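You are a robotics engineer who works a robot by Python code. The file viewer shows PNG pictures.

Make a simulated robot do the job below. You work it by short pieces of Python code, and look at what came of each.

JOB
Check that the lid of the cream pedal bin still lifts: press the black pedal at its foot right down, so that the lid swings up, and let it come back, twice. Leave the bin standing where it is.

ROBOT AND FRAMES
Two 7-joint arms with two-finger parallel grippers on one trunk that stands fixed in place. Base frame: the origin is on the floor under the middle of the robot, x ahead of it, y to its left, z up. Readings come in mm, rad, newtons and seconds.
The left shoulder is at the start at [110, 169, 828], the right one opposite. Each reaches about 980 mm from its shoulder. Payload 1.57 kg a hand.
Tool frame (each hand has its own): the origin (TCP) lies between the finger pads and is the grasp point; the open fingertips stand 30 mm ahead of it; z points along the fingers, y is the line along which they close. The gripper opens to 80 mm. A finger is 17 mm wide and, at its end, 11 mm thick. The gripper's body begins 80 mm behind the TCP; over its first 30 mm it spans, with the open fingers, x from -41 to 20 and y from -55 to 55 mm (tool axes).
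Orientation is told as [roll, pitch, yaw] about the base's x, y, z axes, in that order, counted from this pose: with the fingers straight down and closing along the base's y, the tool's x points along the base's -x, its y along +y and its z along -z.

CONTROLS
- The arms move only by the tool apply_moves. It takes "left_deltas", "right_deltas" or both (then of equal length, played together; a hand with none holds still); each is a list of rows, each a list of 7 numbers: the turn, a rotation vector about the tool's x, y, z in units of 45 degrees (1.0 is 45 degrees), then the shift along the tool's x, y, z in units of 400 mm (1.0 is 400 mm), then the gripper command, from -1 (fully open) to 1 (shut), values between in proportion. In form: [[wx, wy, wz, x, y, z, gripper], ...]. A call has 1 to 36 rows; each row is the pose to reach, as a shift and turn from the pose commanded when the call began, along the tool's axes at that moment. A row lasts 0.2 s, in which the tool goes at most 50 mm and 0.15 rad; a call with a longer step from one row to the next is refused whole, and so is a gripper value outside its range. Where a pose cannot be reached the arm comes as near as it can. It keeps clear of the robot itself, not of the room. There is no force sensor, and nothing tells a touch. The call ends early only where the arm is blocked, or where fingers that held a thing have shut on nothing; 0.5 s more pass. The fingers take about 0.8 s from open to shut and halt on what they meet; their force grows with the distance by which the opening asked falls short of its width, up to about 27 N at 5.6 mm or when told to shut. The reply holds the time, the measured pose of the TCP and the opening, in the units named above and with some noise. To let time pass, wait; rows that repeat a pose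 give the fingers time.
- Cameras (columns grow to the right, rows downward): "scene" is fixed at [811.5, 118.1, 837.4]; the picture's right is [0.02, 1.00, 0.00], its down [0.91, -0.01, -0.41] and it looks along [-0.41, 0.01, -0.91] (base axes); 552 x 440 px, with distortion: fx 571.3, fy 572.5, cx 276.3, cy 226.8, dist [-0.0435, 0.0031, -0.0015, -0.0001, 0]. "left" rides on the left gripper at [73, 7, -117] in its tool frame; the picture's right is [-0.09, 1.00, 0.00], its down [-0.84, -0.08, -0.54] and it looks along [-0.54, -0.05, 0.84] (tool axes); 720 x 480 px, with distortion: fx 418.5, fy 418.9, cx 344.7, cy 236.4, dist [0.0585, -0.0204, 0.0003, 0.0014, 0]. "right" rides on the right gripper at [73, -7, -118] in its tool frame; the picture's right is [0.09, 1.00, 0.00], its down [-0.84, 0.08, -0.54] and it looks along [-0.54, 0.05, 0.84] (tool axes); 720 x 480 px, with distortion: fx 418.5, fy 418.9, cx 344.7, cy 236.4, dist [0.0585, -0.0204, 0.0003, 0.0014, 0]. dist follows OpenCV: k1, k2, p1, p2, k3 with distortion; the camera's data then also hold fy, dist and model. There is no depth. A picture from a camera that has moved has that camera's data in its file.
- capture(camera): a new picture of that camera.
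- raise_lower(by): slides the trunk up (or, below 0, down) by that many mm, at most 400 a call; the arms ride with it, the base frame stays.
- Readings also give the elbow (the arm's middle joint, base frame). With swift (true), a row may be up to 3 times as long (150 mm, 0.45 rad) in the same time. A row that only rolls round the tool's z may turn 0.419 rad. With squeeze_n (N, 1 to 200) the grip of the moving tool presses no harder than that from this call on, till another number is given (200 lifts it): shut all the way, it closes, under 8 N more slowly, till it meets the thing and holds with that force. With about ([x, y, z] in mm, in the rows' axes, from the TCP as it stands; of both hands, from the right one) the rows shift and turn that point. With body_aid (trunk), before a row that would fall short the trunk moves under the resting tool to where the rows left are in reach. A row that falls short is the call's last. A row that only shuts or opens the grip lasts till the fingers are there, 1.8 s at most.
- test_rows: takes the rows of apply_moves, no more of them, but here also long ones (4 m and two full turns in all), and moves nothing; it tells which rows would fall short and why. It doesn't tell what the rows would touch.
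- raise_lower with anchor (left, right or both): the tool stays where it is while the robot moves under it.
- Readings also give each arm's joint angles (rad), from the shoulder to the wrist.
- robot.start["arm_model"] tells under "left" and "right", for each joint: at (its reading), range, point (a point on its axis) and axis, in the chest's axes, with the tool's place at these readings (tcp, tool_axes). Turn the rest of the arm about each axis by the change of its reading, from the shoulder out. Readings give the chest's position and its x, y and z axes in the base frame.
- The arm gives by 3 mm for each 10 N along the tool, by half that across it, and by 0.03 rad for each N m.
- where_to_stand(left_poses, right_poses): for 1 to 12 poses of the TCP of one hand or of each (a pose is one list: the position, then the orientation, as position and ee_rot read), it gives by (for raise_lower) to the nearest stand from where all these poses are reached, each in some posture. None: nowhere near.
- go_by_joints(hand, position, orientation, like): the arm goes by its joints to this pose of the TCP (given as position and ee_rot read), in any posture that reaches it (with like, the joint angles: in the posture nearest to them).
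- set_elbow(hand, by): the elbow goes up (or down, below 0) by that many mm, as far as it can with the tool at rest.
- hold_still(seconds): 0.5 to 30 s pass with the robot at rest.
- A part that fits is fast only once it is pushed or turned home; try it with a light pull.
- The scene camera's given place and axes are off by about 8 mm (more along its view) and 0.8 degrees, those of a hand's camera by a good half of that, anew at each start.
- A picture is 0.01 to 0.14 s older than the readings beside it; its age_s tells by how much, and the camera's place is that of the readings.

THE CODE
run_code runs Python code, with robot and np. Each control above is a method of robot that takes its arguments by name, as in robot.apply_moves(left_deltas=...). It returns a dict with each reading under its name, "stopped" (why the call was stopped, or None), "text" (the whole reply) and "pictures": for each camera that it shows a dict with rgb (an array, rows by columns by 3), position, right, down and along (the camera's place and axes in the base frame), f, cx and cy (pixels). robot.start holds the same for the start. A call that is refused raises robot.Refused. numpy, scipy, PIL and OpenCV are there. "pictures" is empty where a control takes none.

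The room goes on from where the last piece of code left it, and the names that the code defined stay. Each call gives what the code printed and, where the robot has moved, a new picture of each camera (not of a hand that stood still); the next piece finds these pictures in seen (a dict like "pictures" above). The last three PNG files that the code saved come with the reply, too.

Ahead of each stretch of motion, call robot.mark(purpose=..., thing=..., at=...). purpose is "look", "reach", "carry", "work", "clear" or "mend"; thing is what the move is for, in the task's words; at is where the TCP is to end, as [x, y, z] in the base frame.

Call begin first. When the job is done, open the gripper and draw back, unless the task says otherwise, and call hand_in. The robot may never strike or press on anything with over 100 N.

Request:
begin()

```text
The code runs in /workdir/runs/start0.
t: 0.0
left_position: [483.3, 344.8, 318.8]
left_ee_rot: [-0.001, 0.001, -0.001]
left_finger_gap: 80.2
left_joint angles: [0.117, 0.14, 0.614, 0.454, 1.346, -0.686, 0.147]
left_elbow: [292.4, 373.3, 538.8]
right_position: [658.0, -89.1, 274.7]
right_ee_rot: [0.001, 0.001, -0.001]
right_finger_gap: 79.8
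right_joint angles: [-0.119, 0.312, -0.021, 0.244, -0.028, -0.639, 0.143]
right_elbow: [467.1, -116.8, 516.8]
trunk travel left (down, up): [-142.0, 748.0]
chest position: [1.9, 0.2, 742.8]
chest axes: [[1.0, 0.0, -0.0028], [0.0, 1.0, -0.0007], [0.0028, 0.0007, 1.0]]
at 0 s; pictures: scene, right, left
```

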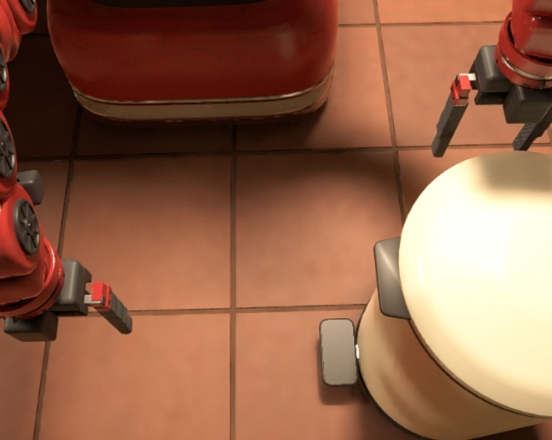

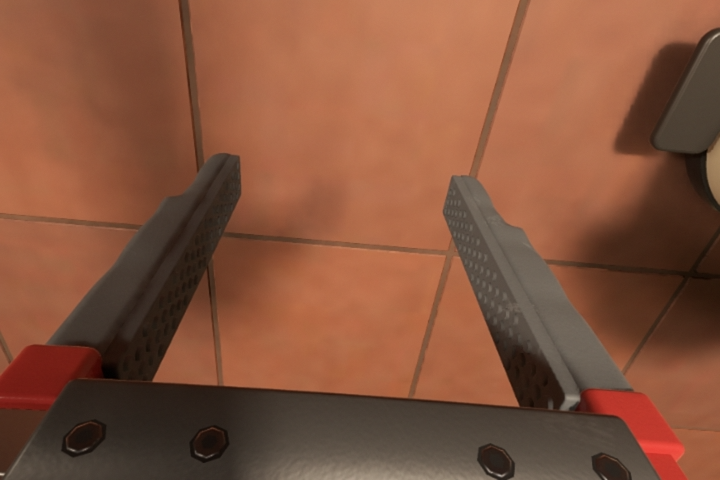

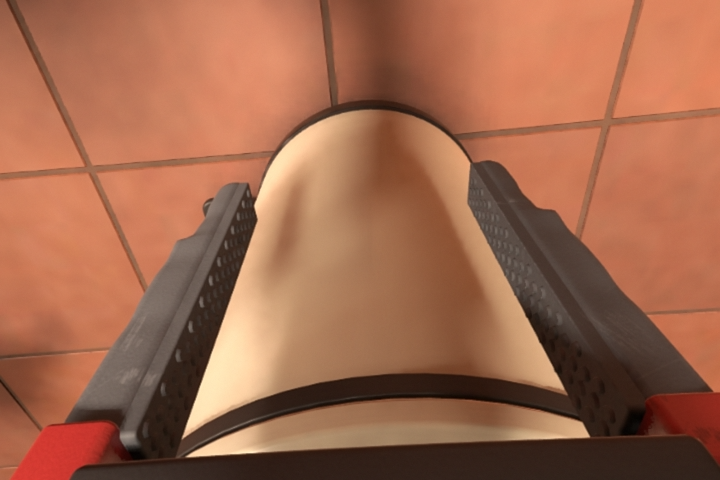

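```python
from PIL import Image
import cv2
S=robot.start
print(S.keys())
print(S['text'])
for k,p in S['pictures'].items():
    print(k,{a:b for a,b in p.items() if a!='rgb'})
    Image.fromarray(p['rgb']).save(f'{k}0.png')
print(S['arm_model'])
im=Image.fromarray(S['pictures']['scene']['rgb'])
im.crop((290,130,552,440)).resize((1048,1240),Image.BICUBIC).save('crop.png')
im=Image.fromarray(S['pictures']['right']['rgb'])
im.crop((560,0,720,260)).resize((640,1040),Image.BICUBIC).save('crop2.png')
```

```text
dict_keys(['stopped', 'text', 't', 'left_position', 'left_ee_rot', 'left_finger_gap', 'left_joint angles', 'left_elbow', 'right_position', 'right_ee_rot', 'right_finger_gap', 'right_joint angles', 'right_elbow', 'trunk travel left (down, up)', 'chest position', 'chest axes', 'pictures', 'arm_model'])
t: 0.0
left_position: [483.3, 344.8, 318.8]
left_ee_rot: [-0.001, 0.001, -0.001]
left_finger_gap: 80.2
left_joint angles: [0.117, 0.14, 0.614, 0.454, 1.346, -0.686, 0.147]
left_elbow: [292.4, 373.3, 538.8]
right_position: [658.0, -89.1, 274.7]
right_ee_rot: [0.001, 0.001, -0.001]
right_finger_gap: 79.8
right_joint angles: [-0.119, 0.312, -0.021, 0.244, -0.028, -0.639, 0.143]
right_elbow: [467.1, -116.8, 516.8]
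trunk travel left (down, up): [-142.0, 748.0]
chest position: [1.9, 0.2, 742.8]
chest axes: [[1.0, 0.0, -0.0028], [0.0, 1.0, -0.0007], [0.0028, 0.0007, 1.0]]
scene {'position': array([811.5, 118.1, 837.4]), 'right': array([0.0164, 0.9999, 0.    ]), 'down': array([ 0.9136, -0.015 , -0.4063]), 'along': array([-0.4062,  0.0067, -0.9138]), 'f': 571.3, 'cx': 276.3, 'cy': 226.8, 'fy': 572.5, 'dist': array([-0.0435,  0.0031, -0.0015, -0.0001,  0.    ]), 'model': 'radial', 'age_s': 0.049}
right {'position': array([584.5, -95.5, 392. ]), 'right': array([-9.220e-02,  9.957e-01, -5.000e-04]), 'down': array([0.8368, 0.0777, 0.542 ]), 'along': array([ 0.5397,  0.0495, -0.8403]), 'f': 418.5, 'cx': 344.7, 'cy': 236.4, 'fy': 418.9, 'dist': array([ 0.0585, -0.0204,  0.0003,  0.0014,  0.    ]), 'model': 'radial', 'age_s': 0.027}
left {'position': array([408.4, 352.8, 437. ]), 'right': array([ 0.0927,  0.9957, -0.001 ]), 'down': array([ 0.8372, -0.0774,  0.5414]), 'along': array([ 0.539 , -0.0511, -0.8407]), 'f': 418.5, 'cx': 344.7, 'cy': 236.4, 'fy': 418.9, 'dist': array([ 0.0585, -0.0204,  0.0003,  0.0014,  0.    ]), 'model': 'radial', 'age_s': 0.035}
{'left': {'at': [0.11676, 0.14015, 0.61453, 0.45448, 1.34547, -0.68661, 0.14731], 'range': [[-2.46091, 2.46091], [-0.41888, 0.64577], [-0.62832, 0.62832], [-0.29671, 0.64577], [-2.86234, 2.86234], [-0.68068, 0.68068], [-3.00197, 3.00197]], 'point': [[107.7, 168.8, 86.0], [132.1, 171.7, -111.3], [170.8, 209.7, -206.7], [290.1, 372.2, -202.3], [340.3, 364.7, -175.1], [480.0, 344.0, -204.8], [480.2, 344.1, -264.8]], 'axis': [[-0.0028, -0.0007, 1.0], [0.3494, -2.9796, -0.0011], [1.8113, 0.2121, 0.8211], [1.6928, -1.1493, -3.4371], [-0.8715, 0.1303, -0.4728], [-0.441, -2.9674, -0.0047], [-0.0033, -0.0011, 1.0]], 'slides': [False, False, False, False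, False, False, False], 'tcp': [480.7, 344.2, -419.8], 'tool_axes': [[-1.0, 0.0003, -0.0033], [0.0003, 1.0, 0.0011], [0.0033, 0.0011, -1.0]]}, 'right': {'at': [-0.11833, 0.31276, -0.02164, 0.24522, -0.02723, -0.63914, 0.14399], 'range': [[-2.46091, 2.46091], [-0.41888, 0.64577], [-0.62832, 0.62832], [-0.29671, 0.64577], [-2.86234, 2.86234], [-0.68068, 0.68068], [-3.00197, 3.00197]], 'point': [[107.7, -170.0, 85.7], [159.3, -163.7, -100.6], [251.6, -151.5, -168.4], [463.1, -117.3, -225.6], [516.6, -109.5, -205.7], [656.1, -89.3, -249.3], [656.4, -89.2, -309.3]], 'axis': [[0.0028, 0.0007, -1.0], [0.3543, -2.979, -0.0011], [-1.1692, -0.1384, -1.6167], [0.6113, -3.9517, -0.1037], [0.9291, 0.1347, 0.3446], [0.4308, -2.9689, -0.0011], [0.0049, 0.0011, -1.0]], 'slides': [False, False, False, False, False, False, False], 'tcp': [657.2, -89.0, -464.3], 'tool_axes': [[-1.0, -0.0002, -0.0049], [-0.0002, 1.0, 0.0011], [0.0049, 0.0011, -1.0]]}}
at 0 s; pictures: left0.png, crop.png, crop2.png
```

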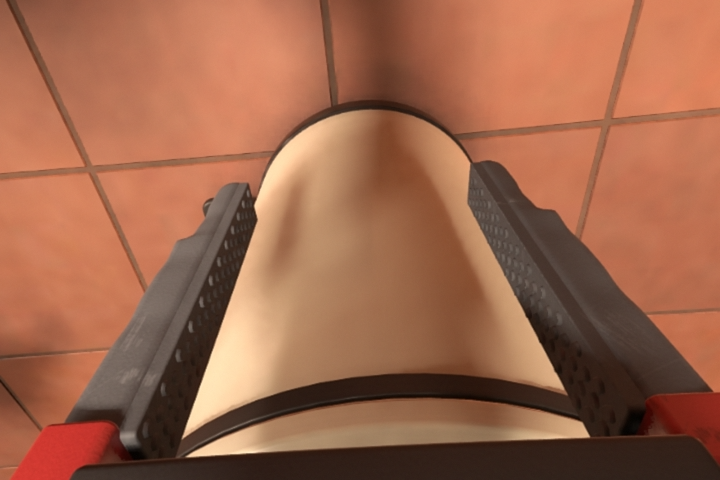

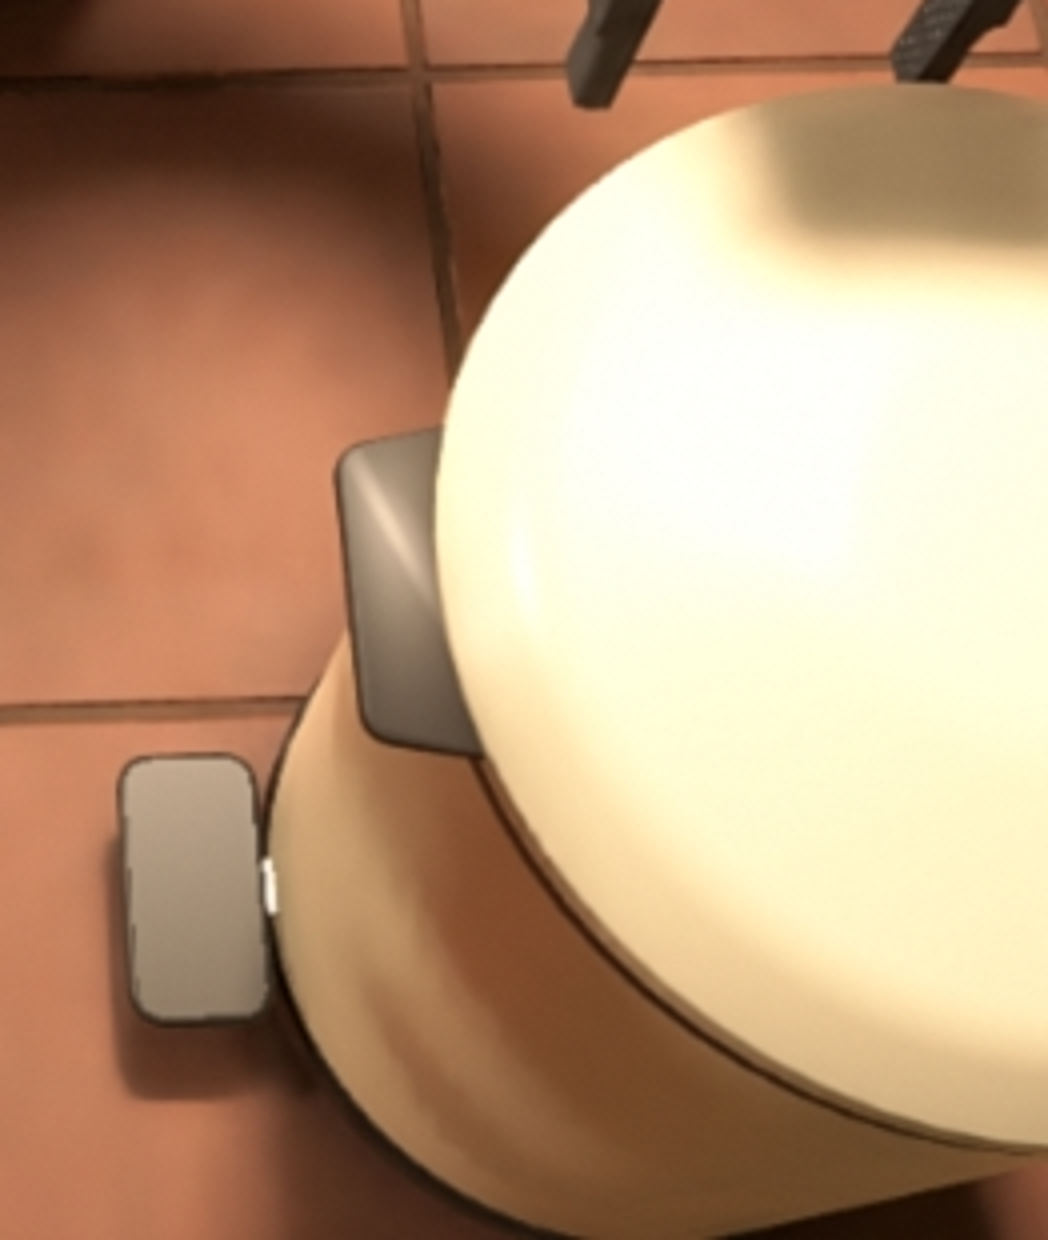

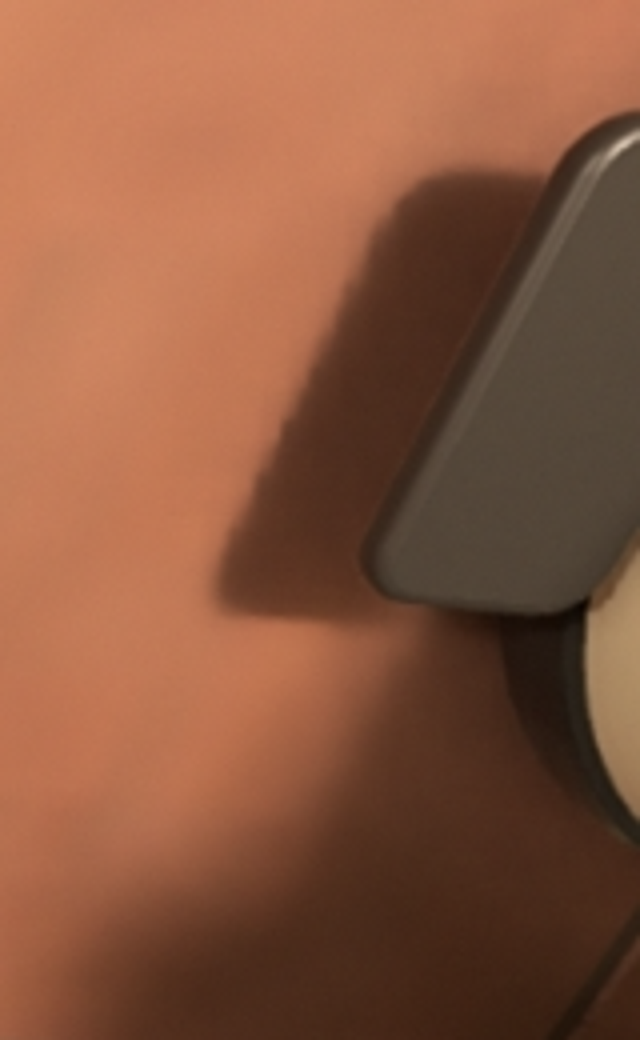

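```python
def Kof(p): return np.array([[p['f'],0,p['cx']],[0,p['fy'],p['cy']],[0,0,1]])
def Rof(p): return np.array([p['right'],p['down'],p['along']]).T
def ray(p,u,v):
    n=cv2.undistortPoints(np.array([[[u,v]]],float),Kof(p),np.array(p['dist'],float))[0,0]
    d=Rof(p)@np.array([n[0],n[1],1]); return np.array(p['position'],float),d/np.linalg.norm(d)
def onz(p,u,v,z):
    o,d=ray(p,u,v); return o+d*(z-o[2])/d[2]
def proj(p,X):
    X=np.atleast_2d(np.array(X,float)); c=(X-p['position'])@Rof(p)
    return cv2.projectPoints(c,np.zeros(3),np.zeros(3),Kof(p),np.array(p['dist'],float))[0][:,0]
def tri(*obs):
    A=np.zeros((3,3));b=np.zeros(3);rs=[ray(*o) for o in obs]
    for o,d in rs:
        M=np.eye(3)-np.outer(d,d);A+=M;b+=M@o
    X=np.linalg.solve(A,b)
    return X.round(1),[round(float(np.linalg.norm(np.cross(X-o,d))),1) for o,d in rs]
P0=S['pictures'];sc,rc,lc=P0['scene'],P0['right'],P0['left']
print('corner +x -y',tri((sc,324.5,383.5),(rc,653,147)))
print('corner -x -y',tri((sc,321.5,321),(rc,711,32)))
print('corner +x +y',tri((sc,356,383),(rc,704,151)))
print('tile crossing',tri((sc,233,310.5),(rc,451,253)),tri((sc,54,313),(rc,205,233)))
for q in [(233,310.5),(234,153),(395,148),(73,157)]: print(q,onz(sc,*q,0))
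for q in [(451,253),(692,274)]: print('r',q,onz(rc,*q,0))
for q in [(91,168),(607,122)]: print('l',q,onz(lc,*q,0))
for z in (20,30,40,50,60):
    print(z,[onz(sc,*q,z).round(0) for q in [(320,319),(323,386),(354,318),(358,385)]])
print('left tips',proj(sc,[[483.3,344.8-45,318.8-30],[483.3,344.8+45,318.8-30]]),'right tip',proj(sc,[658,-89.1+45,274.7-30]))
```

```text
corner +x -y (array([694.1, 184.7,  36.6]), [2.9, 2.9])
corner -x -y (array([605. , 185.6,  31.9]), [2.5, 2.5])
corner +x +y (array([694.1, 228.2,  37.2]), [2.5, 2.5])
tile crossing (array([667.9,  19.4, 232.8]), [60.3, 60.3]) (array([ 654.7, -118.1,  280.5]), [13.9, 13.9])
(233, 310.5) [576.08520324  56.6696104    0.        ]
(234, 153) [300.91762752  54.48465828   0.        ]
(395, 148) [295.32247528 329.9535261    0.        ]
(73, 157) [ 303.76762017 -220.43613693    0.        ]
r (451, 253) [847.4384214   50.11756984   0.        ]
r (692, 274) [850.35724236 327.38898754   0.        ]
l (91, 168) [573.05321658  54.70325581   0.        ]
l (607, 122) [573.3998736  609.30600982   0.        ]
20 [array([597., 186.,  20.]), array([693., 185.,  20.]), array([596., 236.,  20.]), array([692., 235.,  20.])]
30 [array([599., 185.,  30.]), array([694., 185.,  30.]), array([599., 234.,  30.]), array([694., 233.,  30.])]
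40 [array([602., 184.,  40.]), array([695., 184.,  40.]), array([601., 233.,  40.]), array([695., 232.,  40.])]
50 [array([604., 183.,  50.]), array([697., 183.,  50.]), array([604., 231.,  50.]), array([696., 230.,  50.])]
60 [array([607., 182.,  60.]), array([698., 182.,  60.]), array([607., 230.,  60.]), array([698., 229.,  60.])]
left tips [[434.11538182 155.24869485]
 [513.43184598 154.32993968]] right tip [[120.98993576 324.04705489]]
at 0 s; pictures: none, as the robot has not moved
```

```python
from scipy.optimize import least_squares
def circ_res(p,pts,cx,cy,r,z):
    return [np.hypot(*(onz(p,u,v,z)[:2]-[cx,cy]))-r for u,v in pts]
c=lambda u,v:(290+u/4-.4,130+v/4-.4)
sb=[c(300,700),c(272,780),c(265,850),c(275,960),c(310,1060),c(390,1165),c(500,1230)]
lb=[(270,160),(300,124),(335,105),(375,100),(420,110),(455,135)]
r=least_squares(lambda a:circ_res(sc,sb,*a,10)+circ_res(lc,lb,*a,10),[650,350,120]);print(r.x,r.fun.round(1))
st=[c(478,765),c(560,890),c(700,1020),c(850,1105),c(1030,1158)]
lt=[(185,455),(250,424),(330,404),(420,397),(500,402),(575,419)]
r=least_squares(lambda a:circ_res(sc,st,*a)+circ_res(lc,lt,*a),[650,350,120,320]);print(r.x,r.fun.round(1))
for z in (300,320,340,360):
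    print(z,[onz(sc,*c(*q),z).round(0) for q in [(335,455),(365,740),(440,428),(480,757)]])
im=Image.fromarray(lc['rgb']);im.crop((150,60,620,480)).resize((1175,1050),Image.BICUBIC).save('crop.png')
im=Image.fromarray(sc['rgb']);im.resize((1380,1100),Image.BICUBIC).save('crop2.png')
```

```text
[647.30847639 358.09834625 124.45048794] [ 3.1  0.  -2.2 -2.4 -0.4  1.6  0.8  0.2  0.1  0.7 -0.2 -0.6 -0.6]
[646.81895577 355.57674813 125.82710333 355.06065648] [ 1.6  0.3 -0.9 -0.9  0.5 -1.4 -0.3  0.3  0.4  0.5 -0.1]
300 [array([593., 221., 300.]), array([667., 222., 300.]), array([586., 248., 300.]), array([672., 249., 300.])]
320 [array([601., 217., 320.]), array([672., 218., 320.]), array([594., 243., 320.]), array([677., 244., 320.])]
340 [array([609., 213., 340.]), array([678., 214., 340.]), array([602., 238., 340.]), array([682., 239., 340.])]
360 [array([617., 209., 360.]), array([683., 210., 360.]), array([611., 234., 360.]), array([687., 234., 360.])]
at 0 s; pictures: crop.png, crop2.png
```

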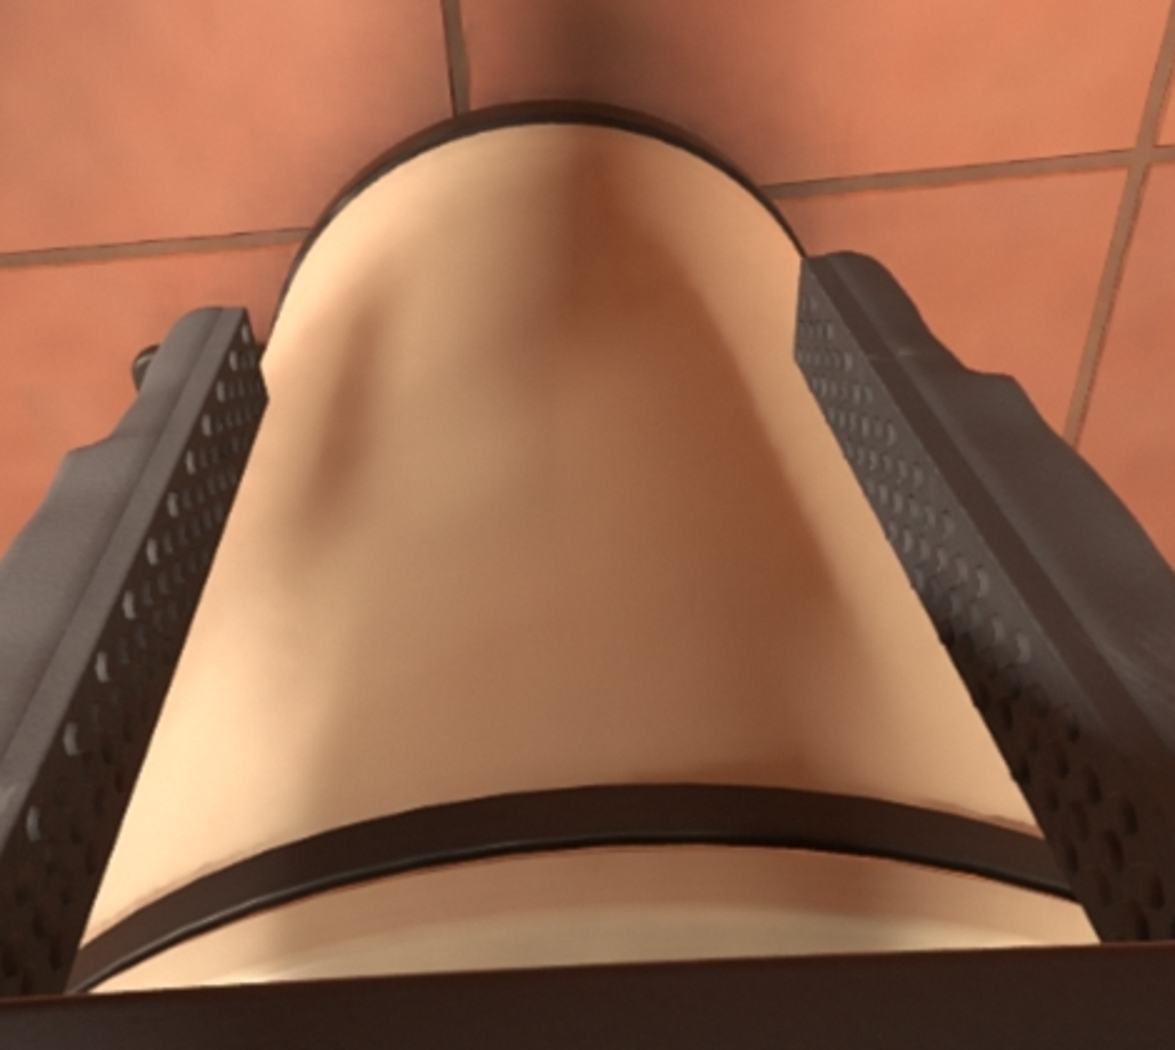

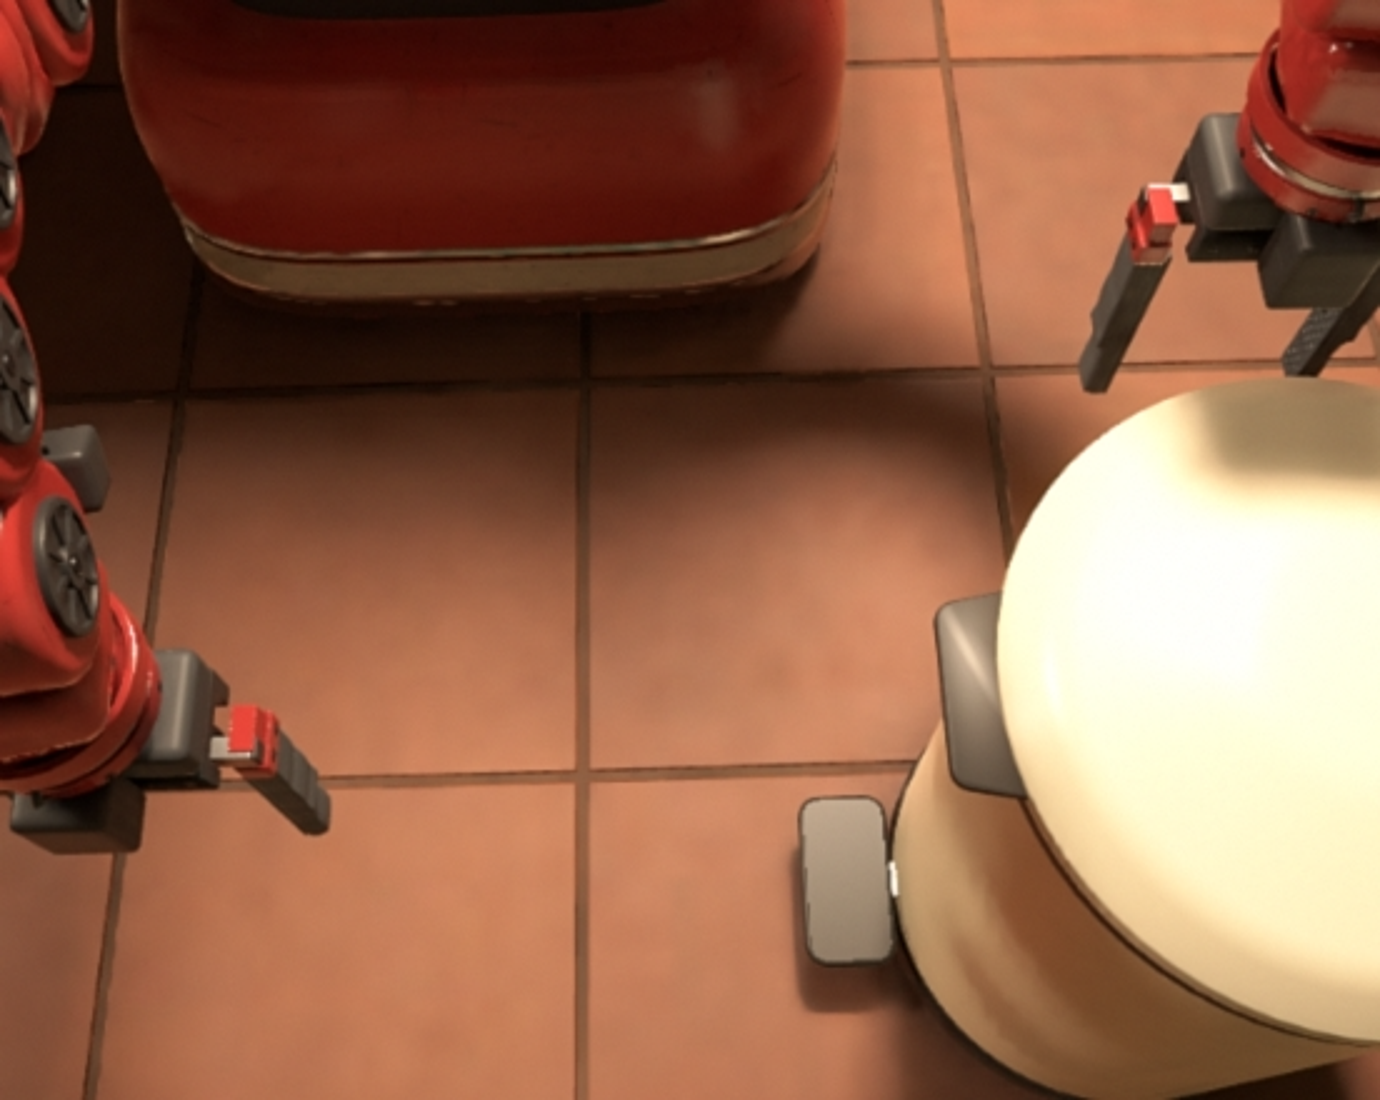

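```python
from scipy.spatial.transform import Rotation as Ro, Slerp
R0=np.diag([-1.,1,-1])
def Rt(rpy): return Ro.from_euler('xyz',rpy).as_matrix()@R0
def rpy_of(R): return Ro.from_matrix(R@R0.T).as_euler('xyz')
def pose(tip,yaw,tilt,roll=0):
    rpy=[np.radians(roll),-np.radians(tilt),np.radians(yaw)];R=Rt(rpy)
    return list(np.array(tip)-30*R[:,2])+rpy
print(Rt(pose([0,0,0],90,20)[3:]).round(2))
for hand in('left','right'):
  for yaw,tilt,roll in[(90,20,0),(60,25,0),(45,30,0),(30,25,10),(0,20,22),(0,0,22)]:
    ps=[[float(v) for v in pose([645,200,z],yaw,tilt,roll)] for z in(70,5)]
    try:
        r=robot.where_to_stand(**{hand+'_poses':ps});print(hand,yaw,tilt,roll,r['text'])
    except Exception as e: print(hand,yaw,tilt,e)
```

```text
[[-0.   -1.    0.  ]
 [-0.94  0.    0.34]
 [-0.34 -0.   -0.94]]
left 90 20 0 by: None
left 60 25 0 by: -100.0
left 45 30 0 by: -100.0
left 30 25 10 by: -100.0
left 0 20 22 by: -100.0
left 0 0 22 by: None
right 90 20 0 by: None
right 60 25 0 by: None
right 45 30 0 by: None
right 30 25 10 by: None
right 0 20 22 by: None
right 0 0 22 by: None
at 0 s; pictures: scene
```

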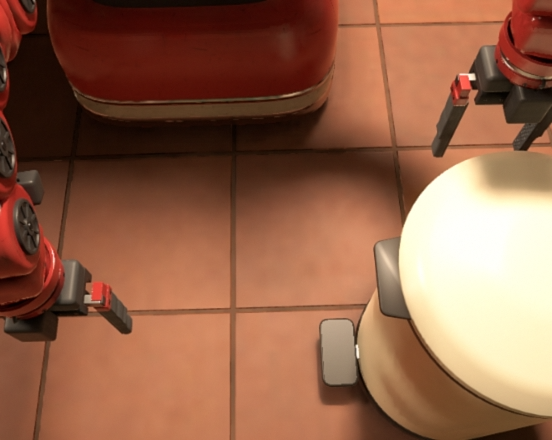

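```python
AM=S['arm_model']['left']
def fk(q,chest,axes=np.eye(3)):
    R=np.eye(3);t=np.zeros(3);pts=[]
    for i in range(7):
        p=np.array(AM['point'][i]);pts.append(R@p+t)
        Ri=Ro.from_rotvec(np.array(AM['axis'][i])*(q[i]-AM['at'][i])).as_matrix()
        t=R@(p-Ri@p)+t;R=R@Ri
    return R@np.array(AM['tcp'])+t+chest,R@np.array(AM['tool_axes']).T,np.array(pts)+chest
lo,hi=np.array(AM['range']).T
def ik(p,R,chest,q0):
    def f(q):
        a,b,_=fk(q,chest);return np.r_[a-p,300*Ro.from_matrix(b@R.T).as_rotvec(),1.0*(q-q0)/(hi-lo)]
    r=least_squares(f,np.clip(q0,lo+1e-4,hi-1e-4),bounds=(lo,hi));return r.x,np.linalg.norm(r.fun[:6])
for by in(-100,-125):
  for yaw,tilt in[(60,25),(50,25),(50,28),(45,30)]:
    ps=pose([642,200,5],yaw,tilt);ch=np.array([1.9,.2,742.8+by])
    q,e=ik(np.array(ps[:3]),Rt(ps[3:]),ch,np.array(AM['at']))
    print(by,yaw,tilt,q.round(2),round(e,1),fk(q,ch)[2][[3,5]].round(0).tolist())
def rows_for(p0,Rs,poses,grips):
    return [[float(v) for v in np.r_[Ro.from_matrix(Rs.T@R).as_rotvec()/(np.pi/4),Rs.T@(np.array(p)-p0)/400,g]] for (p,R),g in zip(poses,grips)]
def hand_pts():
    P=[[x,y,z] for x in(-9,9) for y in(-51,51) for z in(30,0,-40,-80)]
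    P+=[[x,y,z] for x in(-41,20) for y in np.linspace(-55,55,5) for z in(-80,-110)]
    P+=[[55*np.cos(a),55*np.sin(a),z] for a in np.linspace(0,6.28,16) for z in range(-280,-110,20)]
    return np.array(P,float)
HP=hand_pts()
def clear(p,R):
    W=HP@R.T+p
    dr=np.hypot(W[:,0]-647,W[:,1]-355)-127;dz=W[:,2]-380
    d=np.where((dr>0)&(dz>0),np.hypot(dr,dz),np.maximum(dr,dz))
    q=np.abs(W-[648,222,358])-[42,18,12];d2=np.linalg.norm(np.maximum(q,0),axis=1)
    return round(d.min()),round(d2.min())
pA=np.array(S['left_position']);RA=Rt([0,0,0])
goal=pose([642,198,195],50,27);pB=np.array(goal[:3]);RB=Rt(goal[3:])
ctrl=[pA,np.array([440,260,319.]),np.array([500,150,290.]),pB]
N=12;sl=Slerp([0,1],Ro.from_matrix([RA,RB]));path=[]
for i in range(1,N+1):
    u=i/N;s=.5*u+.5*(3*u*u-2*u**3)
    p=(1-s)**3*ctrl[0]+3*s*(1-s)**2*ctrl[1]+3*s*s*(1-s)*ctrl[2]+s**3*ctrl[3]
    path.append((p,sl(s).as_matrix()));print(p.round(0),clear(*path[-1]))
rows1=rows_for(pA,RA,path,[min(1,-1+2*(i+1)/7) for i in range(N)])
print(robot.test_rows(left_deltas=rows1)['text'])
```

```text
-100 60 25 [-0.43  0.16  0.13  0.24 -0.2  -0.42  1.4 ] 58.2 [[371.0, 130.0, 362.0], [531.0, 124.0, 256.0]]
-100 50 25 [-0.41  0.15  0.13  0.24 -0.18 -0.4   1.23] 47.3 [[370.0, 136.0, 359.0], [528.0, 131.0, 250.0]]
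-100 50 28 [-0.44  0.15  0.13  0.24 -0.23 -0.39  1.28] 46.0 [[366.0, 128.0, 354.0], [523.0, 124.0, 245.0]]
-100 45 30 [-0.45  0.14  0.13  0.24 -0.25 -0.37  1.23] 39.5 [[362.0, 127.0, 350.0], [518.0, 124.0, 238.0]]
-125 60 25 [-0.42  0.17  0.13  0.24 -0.2  -0.44  1.38] 45.9 [[378.0, 128.0, 347.0], [542.0, 121.0, 248.0]]
-125 50 25 [-0.4   0.17  0.13  0.24 -0.18 -0.42  1.21] 34.6 [[377.0, 134.0, 344.0], [540.0, 128.0, 243.0]]
-125 50 28 [-0.44  0.16  0.13  0.24 -0.23 -0.41  1.26] 33.0 [[373.0, 126.0, 340.0], [535.0, 120.0, 237.0]]
-125 45 30 [-0.45  0.15  0.13  0.24 -0.26 -0.39  1.21] 26.0 [[369.0, 125.0, 335.0], [530.0, 120.0, 230.0]]
[477. 332. 319.] (20, 99)
[472. 313. 318.] (25, 98)
[469. 291. 315.] (32, 97)
[471. 267. 311.] (40, 94)
[479. 243. 305.] (46, 86)
[492. 220. 296.] (50, 76)
[511. 202. 285.] (51, 68)
[535. 189. 272.] (43, 55)
[561. 181. 259.] (33, 41)
[588. 180. 245.] (20, 28)
[613. 183. 232.] (8, 17)
[633. 188. 222.] (-3, 10)
every row is in reach
at 0 s; pictures: scene
```

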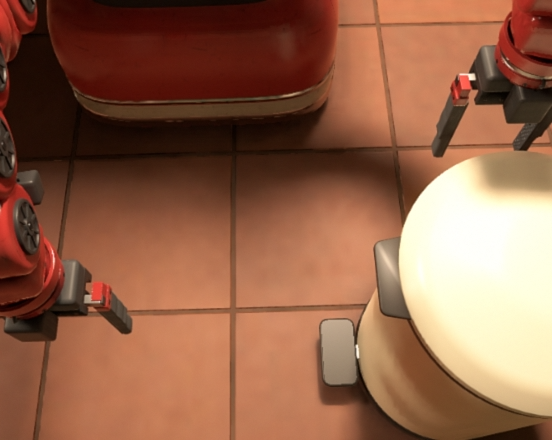

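```python
def hand_pts(gap=0):
    P=[[x,s*(gap/2+w),z] for x in(-9,9) for s in(-1,1) for z,w in((30,11),(0,14),(-40,18),(-80,20))]
    P+=[[x,y,z] for x in(-41,20) for y in np.linspace(-55,55,5) for z in(-80,-110)]
    P+=[[55*np.cos(a),55*np.sin(a),z] for a in np.linspace(0,6.28,16) for z in range(-280,-110,20)]
    return np.array(P,float)
HP=hand_pts(0)
for yaw,tilt in[(50,27),(55,28),(60,25),(60,30),(70,30)]:
    out=[]
    for z in(25,5,-15,-35):
        ps=[[float(v) for v in pose([642,198,zz],yaw,tilt)] for zz in(70,z)]
        out.append(robot.where_to_stand(left_poses=ps)['text'])
    ps=pose([642,198,10],yaw,tilt);ps2=pose([642,198,190],yaw,tilt)
    print(yaw,tilt,out,clear(np.array(ps[:3]),Rt(ps[3:])),clear(np.array(ps2[:3]),Rt(ps2[3:])))
pp=[pose([642,198,z],55,28) for z in range(195,0,-10)]
print(robot.test_rows(left_deltas=rows_for(pA,RA,path[:9]+[(np.array(a[:3]),Rt(a[3:])) for a in pp],[1]*36))['text'])
```

```text
50 27 ['by: -100.0', 'by: -100.0', 'by: -100.0', 'by: -100.0'] (16, 85) (16, 10)
55 28 ['by: -100.0', 'by: -100.0', 'by: -100.0', 'by: -100.0'] (17, 93) (17, 16)
60 25 ['by: -100.0', 'by: -100.0', 'by: -100.0', 'by: -100.0'] (18, 80) (18, 11)
60 30 ['by: -100.0', 'by: -100.0', 'by: -100.0', 'by: -100.0'] (18, 106) (18, 24)
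70 30 ['by: -100.0', 'by: -100.0', 'by: None', 'by: None'] (19, 111) (19, 29)
left hand would fall short: row 26, 27, 28, 29 (row 26: the arm can't take that pose from this posture; short by 9.0 mm and 0.0 rad; the last pose is in reach with the trunk moved by -100.0 mm; with body_aid the robot looks for a place from which the rows are in reach)
at 0 s; pictures: scene
```

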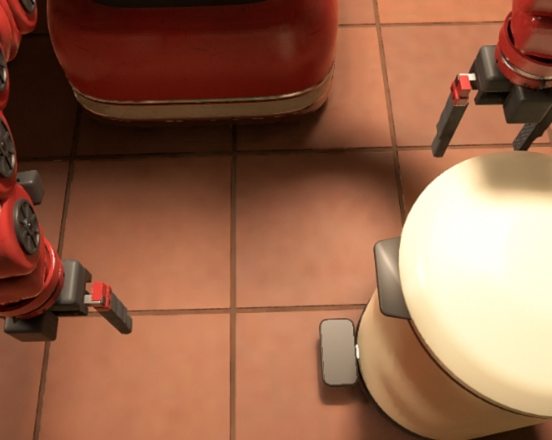

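```python
YAW,TILT=58,29
goal=pose([634,186,178],YAW,TILT);pB=np.array(goal[:3]);RB=Rt(goal[3:])
ctrl=[pA,np.array([440,260,319.]),np.array([500,140,280.]),pB]
N=12;sl=Slerp([0,1],Ro.from_matrix([RA,RB]));path=[]
for i in range(1,N+1):
    u=i/N;s=.5*u+.5*(3*u*u-2*u**3)
    p=(1-s)**3*ctrl[0]+3*s*(1-s)**2*ctrl[1]+3*s*s*(1-s)*ctrl[2]+s**3*ctrl[3]
    path.append((p,sl(s).as_matrix()))
cl=[clear(*a) for a in path];print(cl)
rows1=rows_for(pA,RA,path,[min(1,-1+2*(i+1)/5) for i in range(N)])
t=robot.test_rows(left_deltas=rows1)['text'];print(t)
assert 'every row' in t and min(min(a) for a in cl)>15
robot.mark(purpose='reach',thing='black pedal of the cream pedal bin',at=[float(v) for v in pB-[0,0,100]])
r1=robot.apply_moves(left_deltas=rows1);print(r1['text'])
mid={k:robot.capture(camera=k)['pictures'][k] for k in('left',)}
if r1['stopped'] is None and np.linalg.norm(np.array(r1['left_position'])-pB)<6:
    r2=robot.raise_lower(by=-100);print(r2['text'])
Image.fromarray(mid['left']['rgb']).save('mid.png')
```

```text
[(20, 99), (25, 97), (33, 96), (42, 92), (50, 84), (58, 76), (63, 71), (61, 62), (55, 53), (47, 46), (38, 37), (31, 35)]
every row is in reach
t: 3.7
left_position: [625.2, 173.4, 204.4]
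left_ee_rot: [0.003, -0.508, 1.012]
left_finger_gap: 0.0
left_joint angles: [-0.915, 0.134, 0.476, 0.253, 0.342, -0.524, 1.466]
left_elbow: [377.8, 139.7, 452.8]
right_position: [658.3, -89.1, 274.5]
right_ee_rot: [0.001, 0.002, -0.001]
right_finger_gap: 79.8
right_joint angles: [-0.119, 0.314, -0.023, 0.243, -0.028, -0.637, 0.145]
right_elbow: [465.0, -114.6, 513.2]
left joints allow a turn about the tool's z of: [4.363, -1.571]
trunk travel left (down, up): [-142.0, 748.0]
chest position: [2.0, -0.3, 743.2]
chest axes: [[1.0, -0.0001, -0.003], [0.0001, 1.0, 0.0], [0.003, 0.0, 1.0]]
t: 5.5
left_position: [624.2, 174.3, 106.1]
left_ee_rot: [0.004, -0.507, 1.011]
left_finger_gap: 0.0
left_joint angles: [-0.948, 0.131, 0.496, 0.246, 0.377, -0.522, 1.471]
left_elbow: [381.5, 137.5, 357.8]
right_position: [659.0, -89.5, 174.6]
right_ee_rot: [0.001, 0.002, -0.001]
right_finger_gap: 79.8
right_joint angles: [-0.309, 0.316, 0.127, 0.236, 0.155, -0.634, 0.154]
right_elbow: [466.9, -118.1, 416.5]
trunk travel left (down, up): [-42.0, 848.0]
chest position: [1.0, -0.0, 642.4]
chest axes: [[1.0, -0.0002, -0.003], [0.0002, 1.0, 0.0], [0.003, 0.0, 1.0]]
at 6 s; pictures: scene, right, left, mid.png
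```

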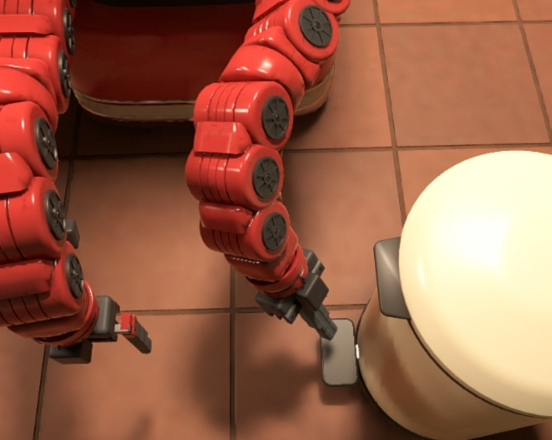

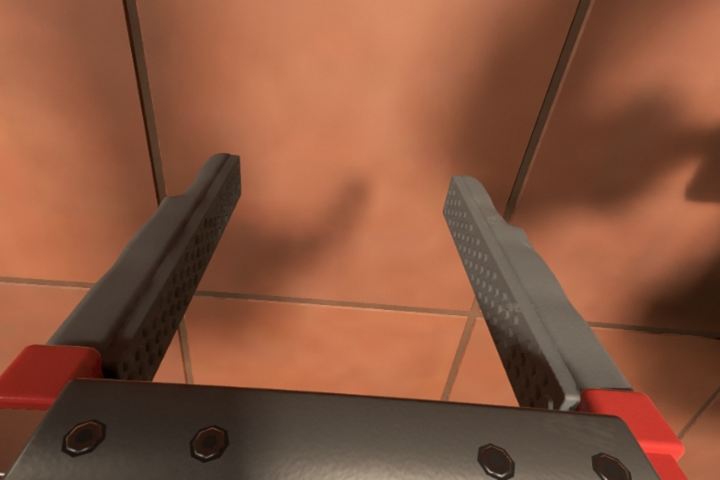

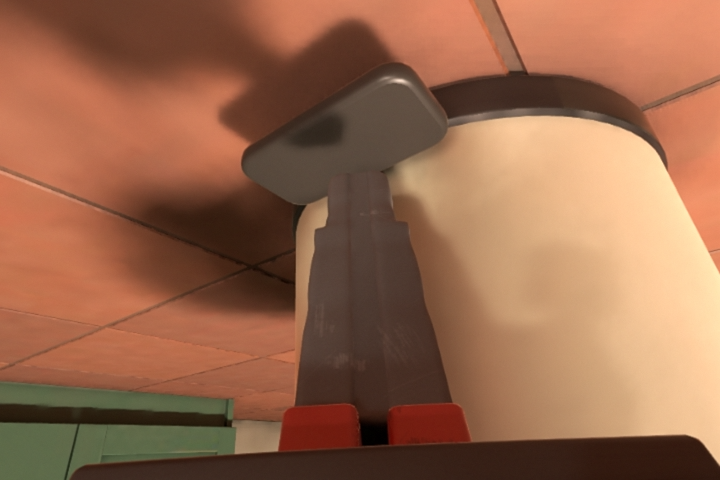

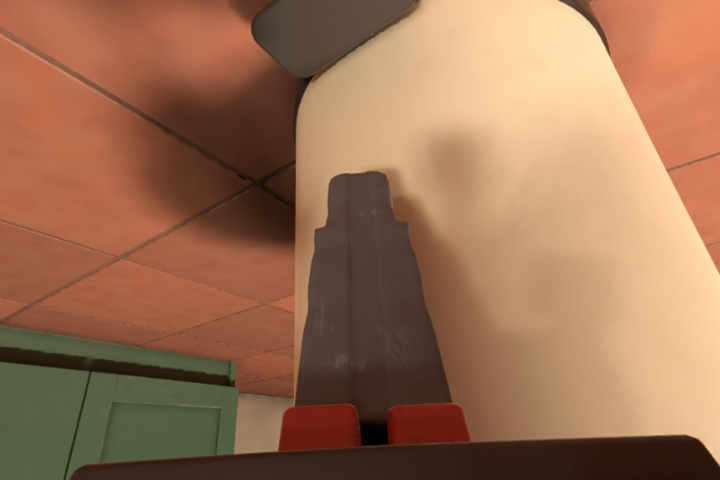

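```python
P1=dict(seen);l1=P1['left'];s1=P1['scene'];m1=mid['left']
print(l1['position'])
print('tile',tri((l1,252,267),(m1,257,183)),onz(l1,252,267,0))
print('+x -y',tri((l1,246,161),(m1,255,31)),tri((l1,246,161),(sc,324.5,383.5)),tri((l1,246,161),(rc,656,145)))
print('+x +y',tri((l1,300,203),(m1,303,76)),tri((l1,300,203),(sc,356,383)))
print('-x -y',tri((l1,399,76),(sc,321.5,321)),tri((l1,399,76),(rc,715,35)))
print('-x +y',tri((l1,442,130),(sc,352,320.5)))
for z in(30,36,42):print(z,[onz(l1,*q,z).round(0) for q in[(246,161),(300,203),(399,76),(442,130)]])
Image.fromarray(l1['rgb']).crop((200,0,520,260)).resize((1280,1040),Image.BICUBIC).save('crop.png')
```

```text
[553.7  75.5 172.5]
tile (array([842.2, 325.4,   1.7]), [0.0, 0.0]) [844.97657556 327.85883532   0.        ]
+x -y (array([690.5, 185.2,  35.5]), [0.4, 0.4]) (array([691.3, 186.4,  34.4]), [0.0, 0.0]) (array([696.8, 190.7,  28.8]), [0.2, 0.2])
+x +y (array([684.9, 221.3,  45.5]), [0.7, 0.7]) (array([692.3, 229.1,  38.6]), [0.4, 0.4])
-x -y (array([603. , 187. ,  36.3]), [1.1, 1.1]) (array([610. , 204.3,  14.1]), [1.5, 1.5])
-x +y (array([603.1, 230.5,  34.1]), [0.2, 0.2])
30 [array([696., 190.,  30.]), array([701., 239.,  30.]), array([604., 193.,  30.]), array([604., 235.,  30.])]
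36 [array([690., 185.,  36.]), array([695., 232.,  36.]), array([602., 188.,  36.]), array([602., 229.,  36.])]
42 [array([684., 180.,  42.]), array([689., 225.,  42.]), array([600., 183.,  42.]), array([600., 222.,  42.])]
at 6 s; pictures: crop.png
```

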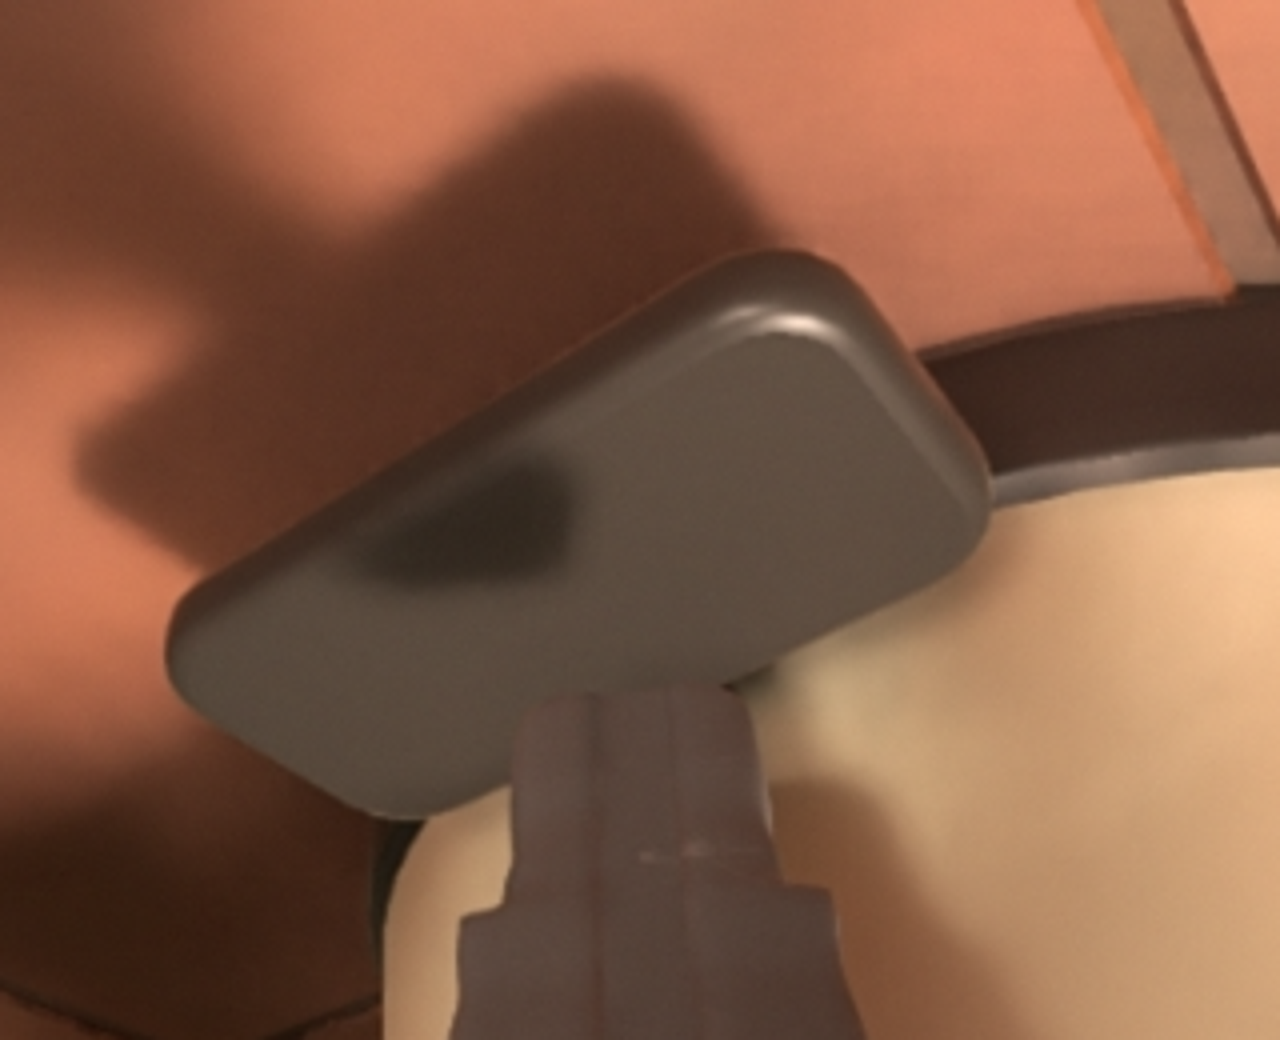

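```python
cur=np.array(r2['left_position']);Rc=Rt(r2['left_ee_rot'])
def tcp_of(tip): return np.array(tip,float)-30*Rc[:,2]
def go_tips(tips,grips=None):
    global cur
    ps=[(tcp_of(t),Rc) for t in tips]
    r=robot.apply_moves(left_deltas=rows_for(cur,Rc,ps,grips or [1]*len(ps)))
    cur=ps[-1][0]
    tip=np.array(r['left_position'])+30*Rt(r['left_ee_rot'])[:,2]
    print('t',r['t'],'stopped',r['stopped'],'asked',cur.round(1),'is',r['left_position'],r['left_ee_rot'],'tip',tip.round(1),'gap',r['left_finger_gap'],'chest',r['chest position'])
    return r
robot.mark(purpose='work',thing='black pedal of the cream pedal bin',at=[float(v) for v in tcp_of([649,208,21])])
r3=go_tips([[637,193,75],[644,202,66],[648,207,55],[649,208,46]]+[[649,208,z] for z in(41,37,33,29,25,21)])
```

```text
t 8.0 stopped None asked [641.4 195.6  47.2] is [641.4, 197.3, 48.9] [0.011, -0.51, 1.01] tip [648.9 209.9  22.7] gap 0.0 chest [0.7, -0.2, 642.2]
at 8 s; pictures: scene, left
```

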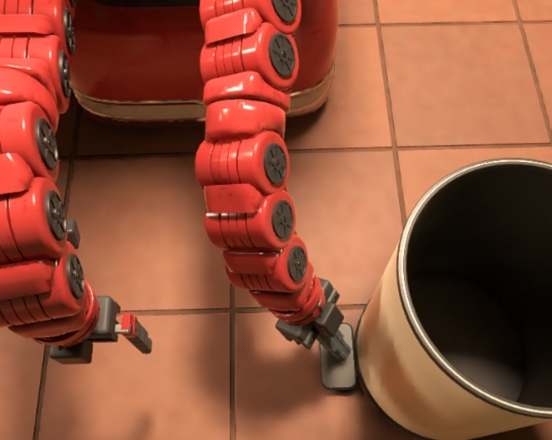

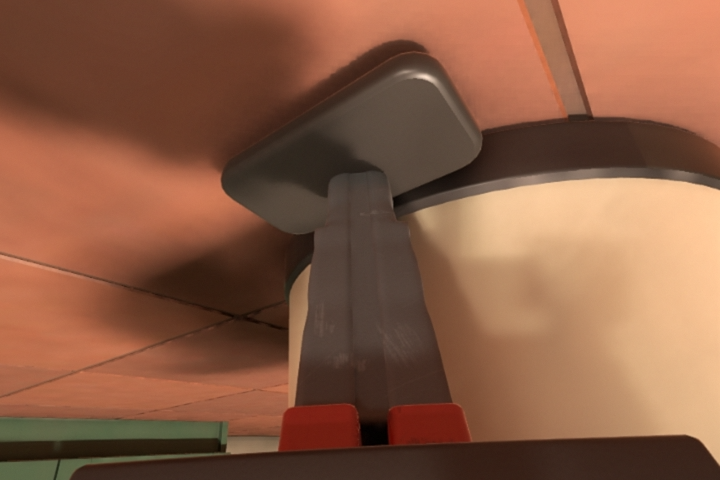

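```python
P2=dict(seen)
robot.mark(purpose='work',thing='black pedal of the cream pedal bin',at=[float(v) for v in tcp_of([649,207,16])])
r4=go_tips([[649,207.5,18.5],[649,207,16]])
```

```text
t 8.9 stopped None asked [641.4 194.6  42.2] is [642.1, 195.8, 46.7] [0.013, -0.517, 1.01] tip [649.7 208.6  20.6] gap 0.0 chest [0.7, -0.3, 642.2]
at 9 s; pictures: scene
```

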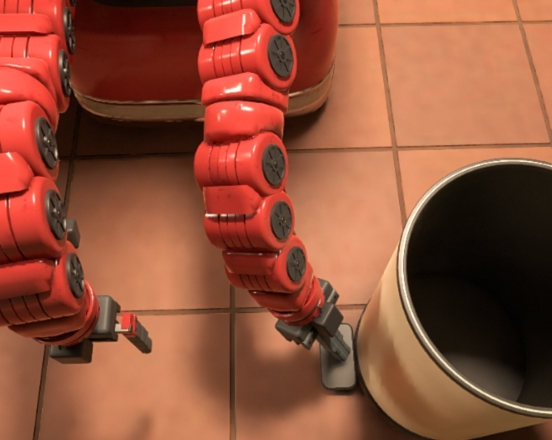

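```python
l3=robot.capture(camera='left')['pictures']['left'];s3=seen['scene']
a=P2['left']['rgb'];b=l3['rgb']
Image.fromarray(np.vstack([a[20:270,180:620],b[20:270,180:620]])).resize((1100,1250),Image.BICUBIC).save('cmp.png')
def shift(a,b,box):
    x0,y0,x1,y1=box
    A=cv2.cvtColor(a,cv2.COLOR_RGB2GRAY);B=cv2.cvtColor(b,cv2.COLOR_RGB2GRAY)
    up=lambda I:cv2.resize(I,None,fx=5,fy=5,interpolation=cv2.INTER_CUBIC)
    m=cv2.matchTemplate(up(B[y0-12:y1+12,x0-12:x1+12]),up(A[y0:y1,x0:x1]),cv2.TM_CCOEFF_NORMED)
    _,s,_,l=cv2.minMaxLoc(m);return (np.array(l)/5-12).round(1),round(s,2)
for n,bx in dict(pedal=(385,60,445,90),pedal2=(215,160,260,205),tile=(555,100,605,135),far=(210,300,260,335),tip=(320,165,400,240)).items(): print(n,shift(a,b,bx))
for n,bx in dict(pedal=(316,368,358,396),rim=(395,160,480,260)).items(): print('scene',n,shift(P2['scene']['rgb'],s3['rgb'],bx))
print(P2['left']['position'],l3['position'])
```

```text
pedal (array([0.6, 0.4]), 1.0)
pedal2 (array([ 0.2, -0.2]), 1.0)
tile (array([1.6, 2.8]), 1.0)
far (array([-0.4,  0.2]), 0.98)
tip (array([0. , 0.2]), 0.99)
scene pedal (array([0., 0.]), 0.99)
scene rim (array([0., 0.]), 1.0)
[572.5  97.  116.2] [571.2  96.7 111.9]
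at 9 s; pictures: cmp.png
```

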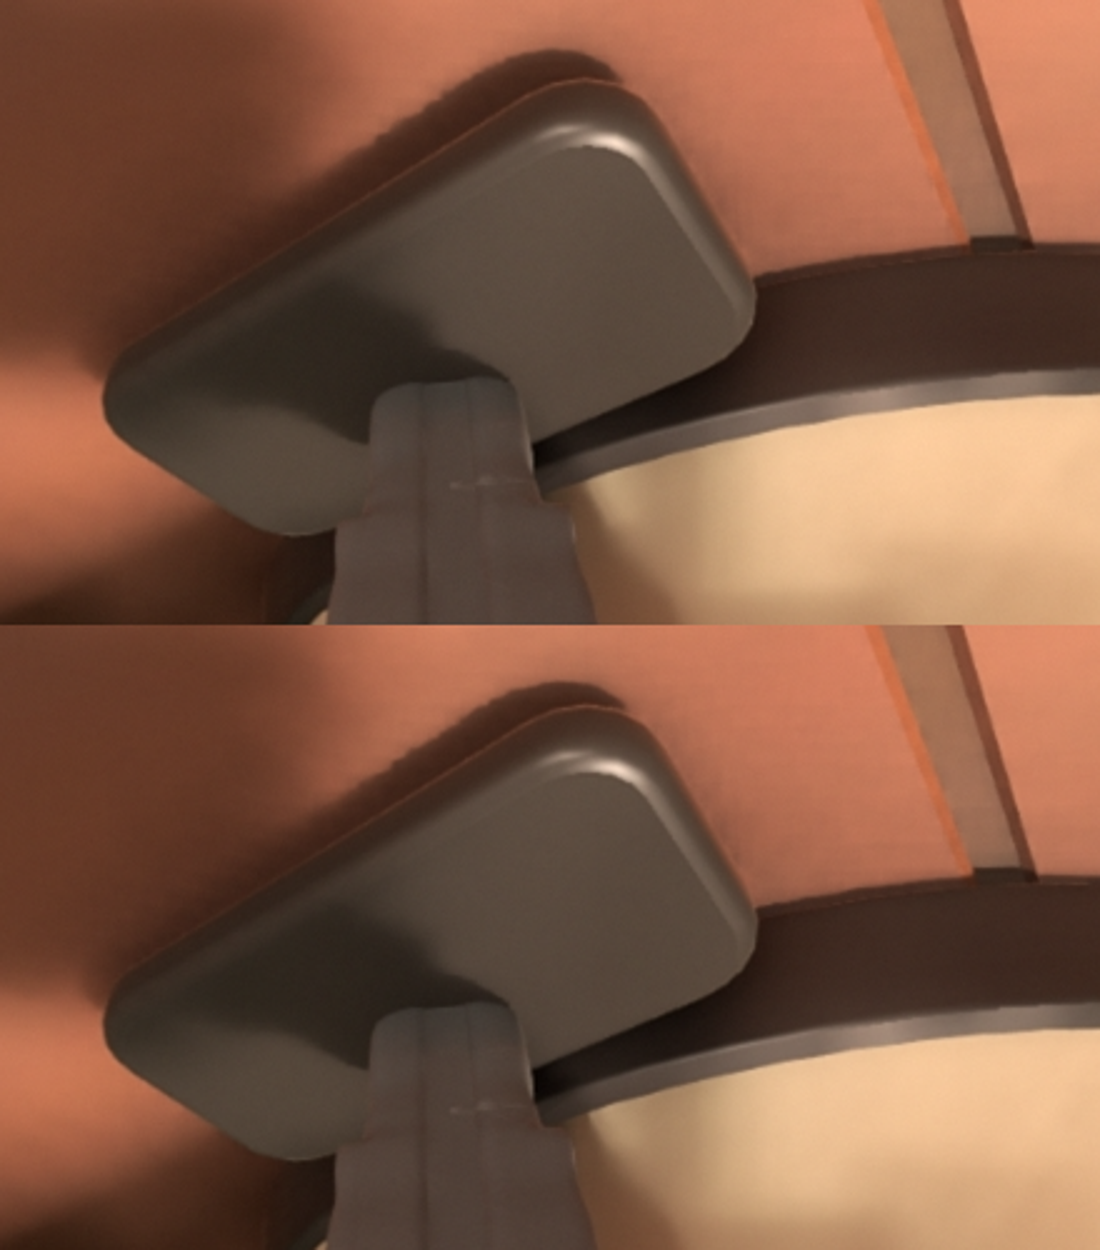

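```python
robot.mark(purpose='work',thing='black pedal of the cream pedal bin',at=[float(v) for v in tcp_of([649,207,51])])
r5=go_tips([[649,207,z] for z in(21,26,31,36,41,46,51)])
```

```text
t 10.7 stopped None asked [641.4 194.6  77.2] is [641.6, 194.6, 77.2] [0.003, -0.508, 1.011] tip [649.3 207.   51. ] gap 0.0 chest [2.6, 0.6, 641.8]
at 11 s; pictures: scene, left
```

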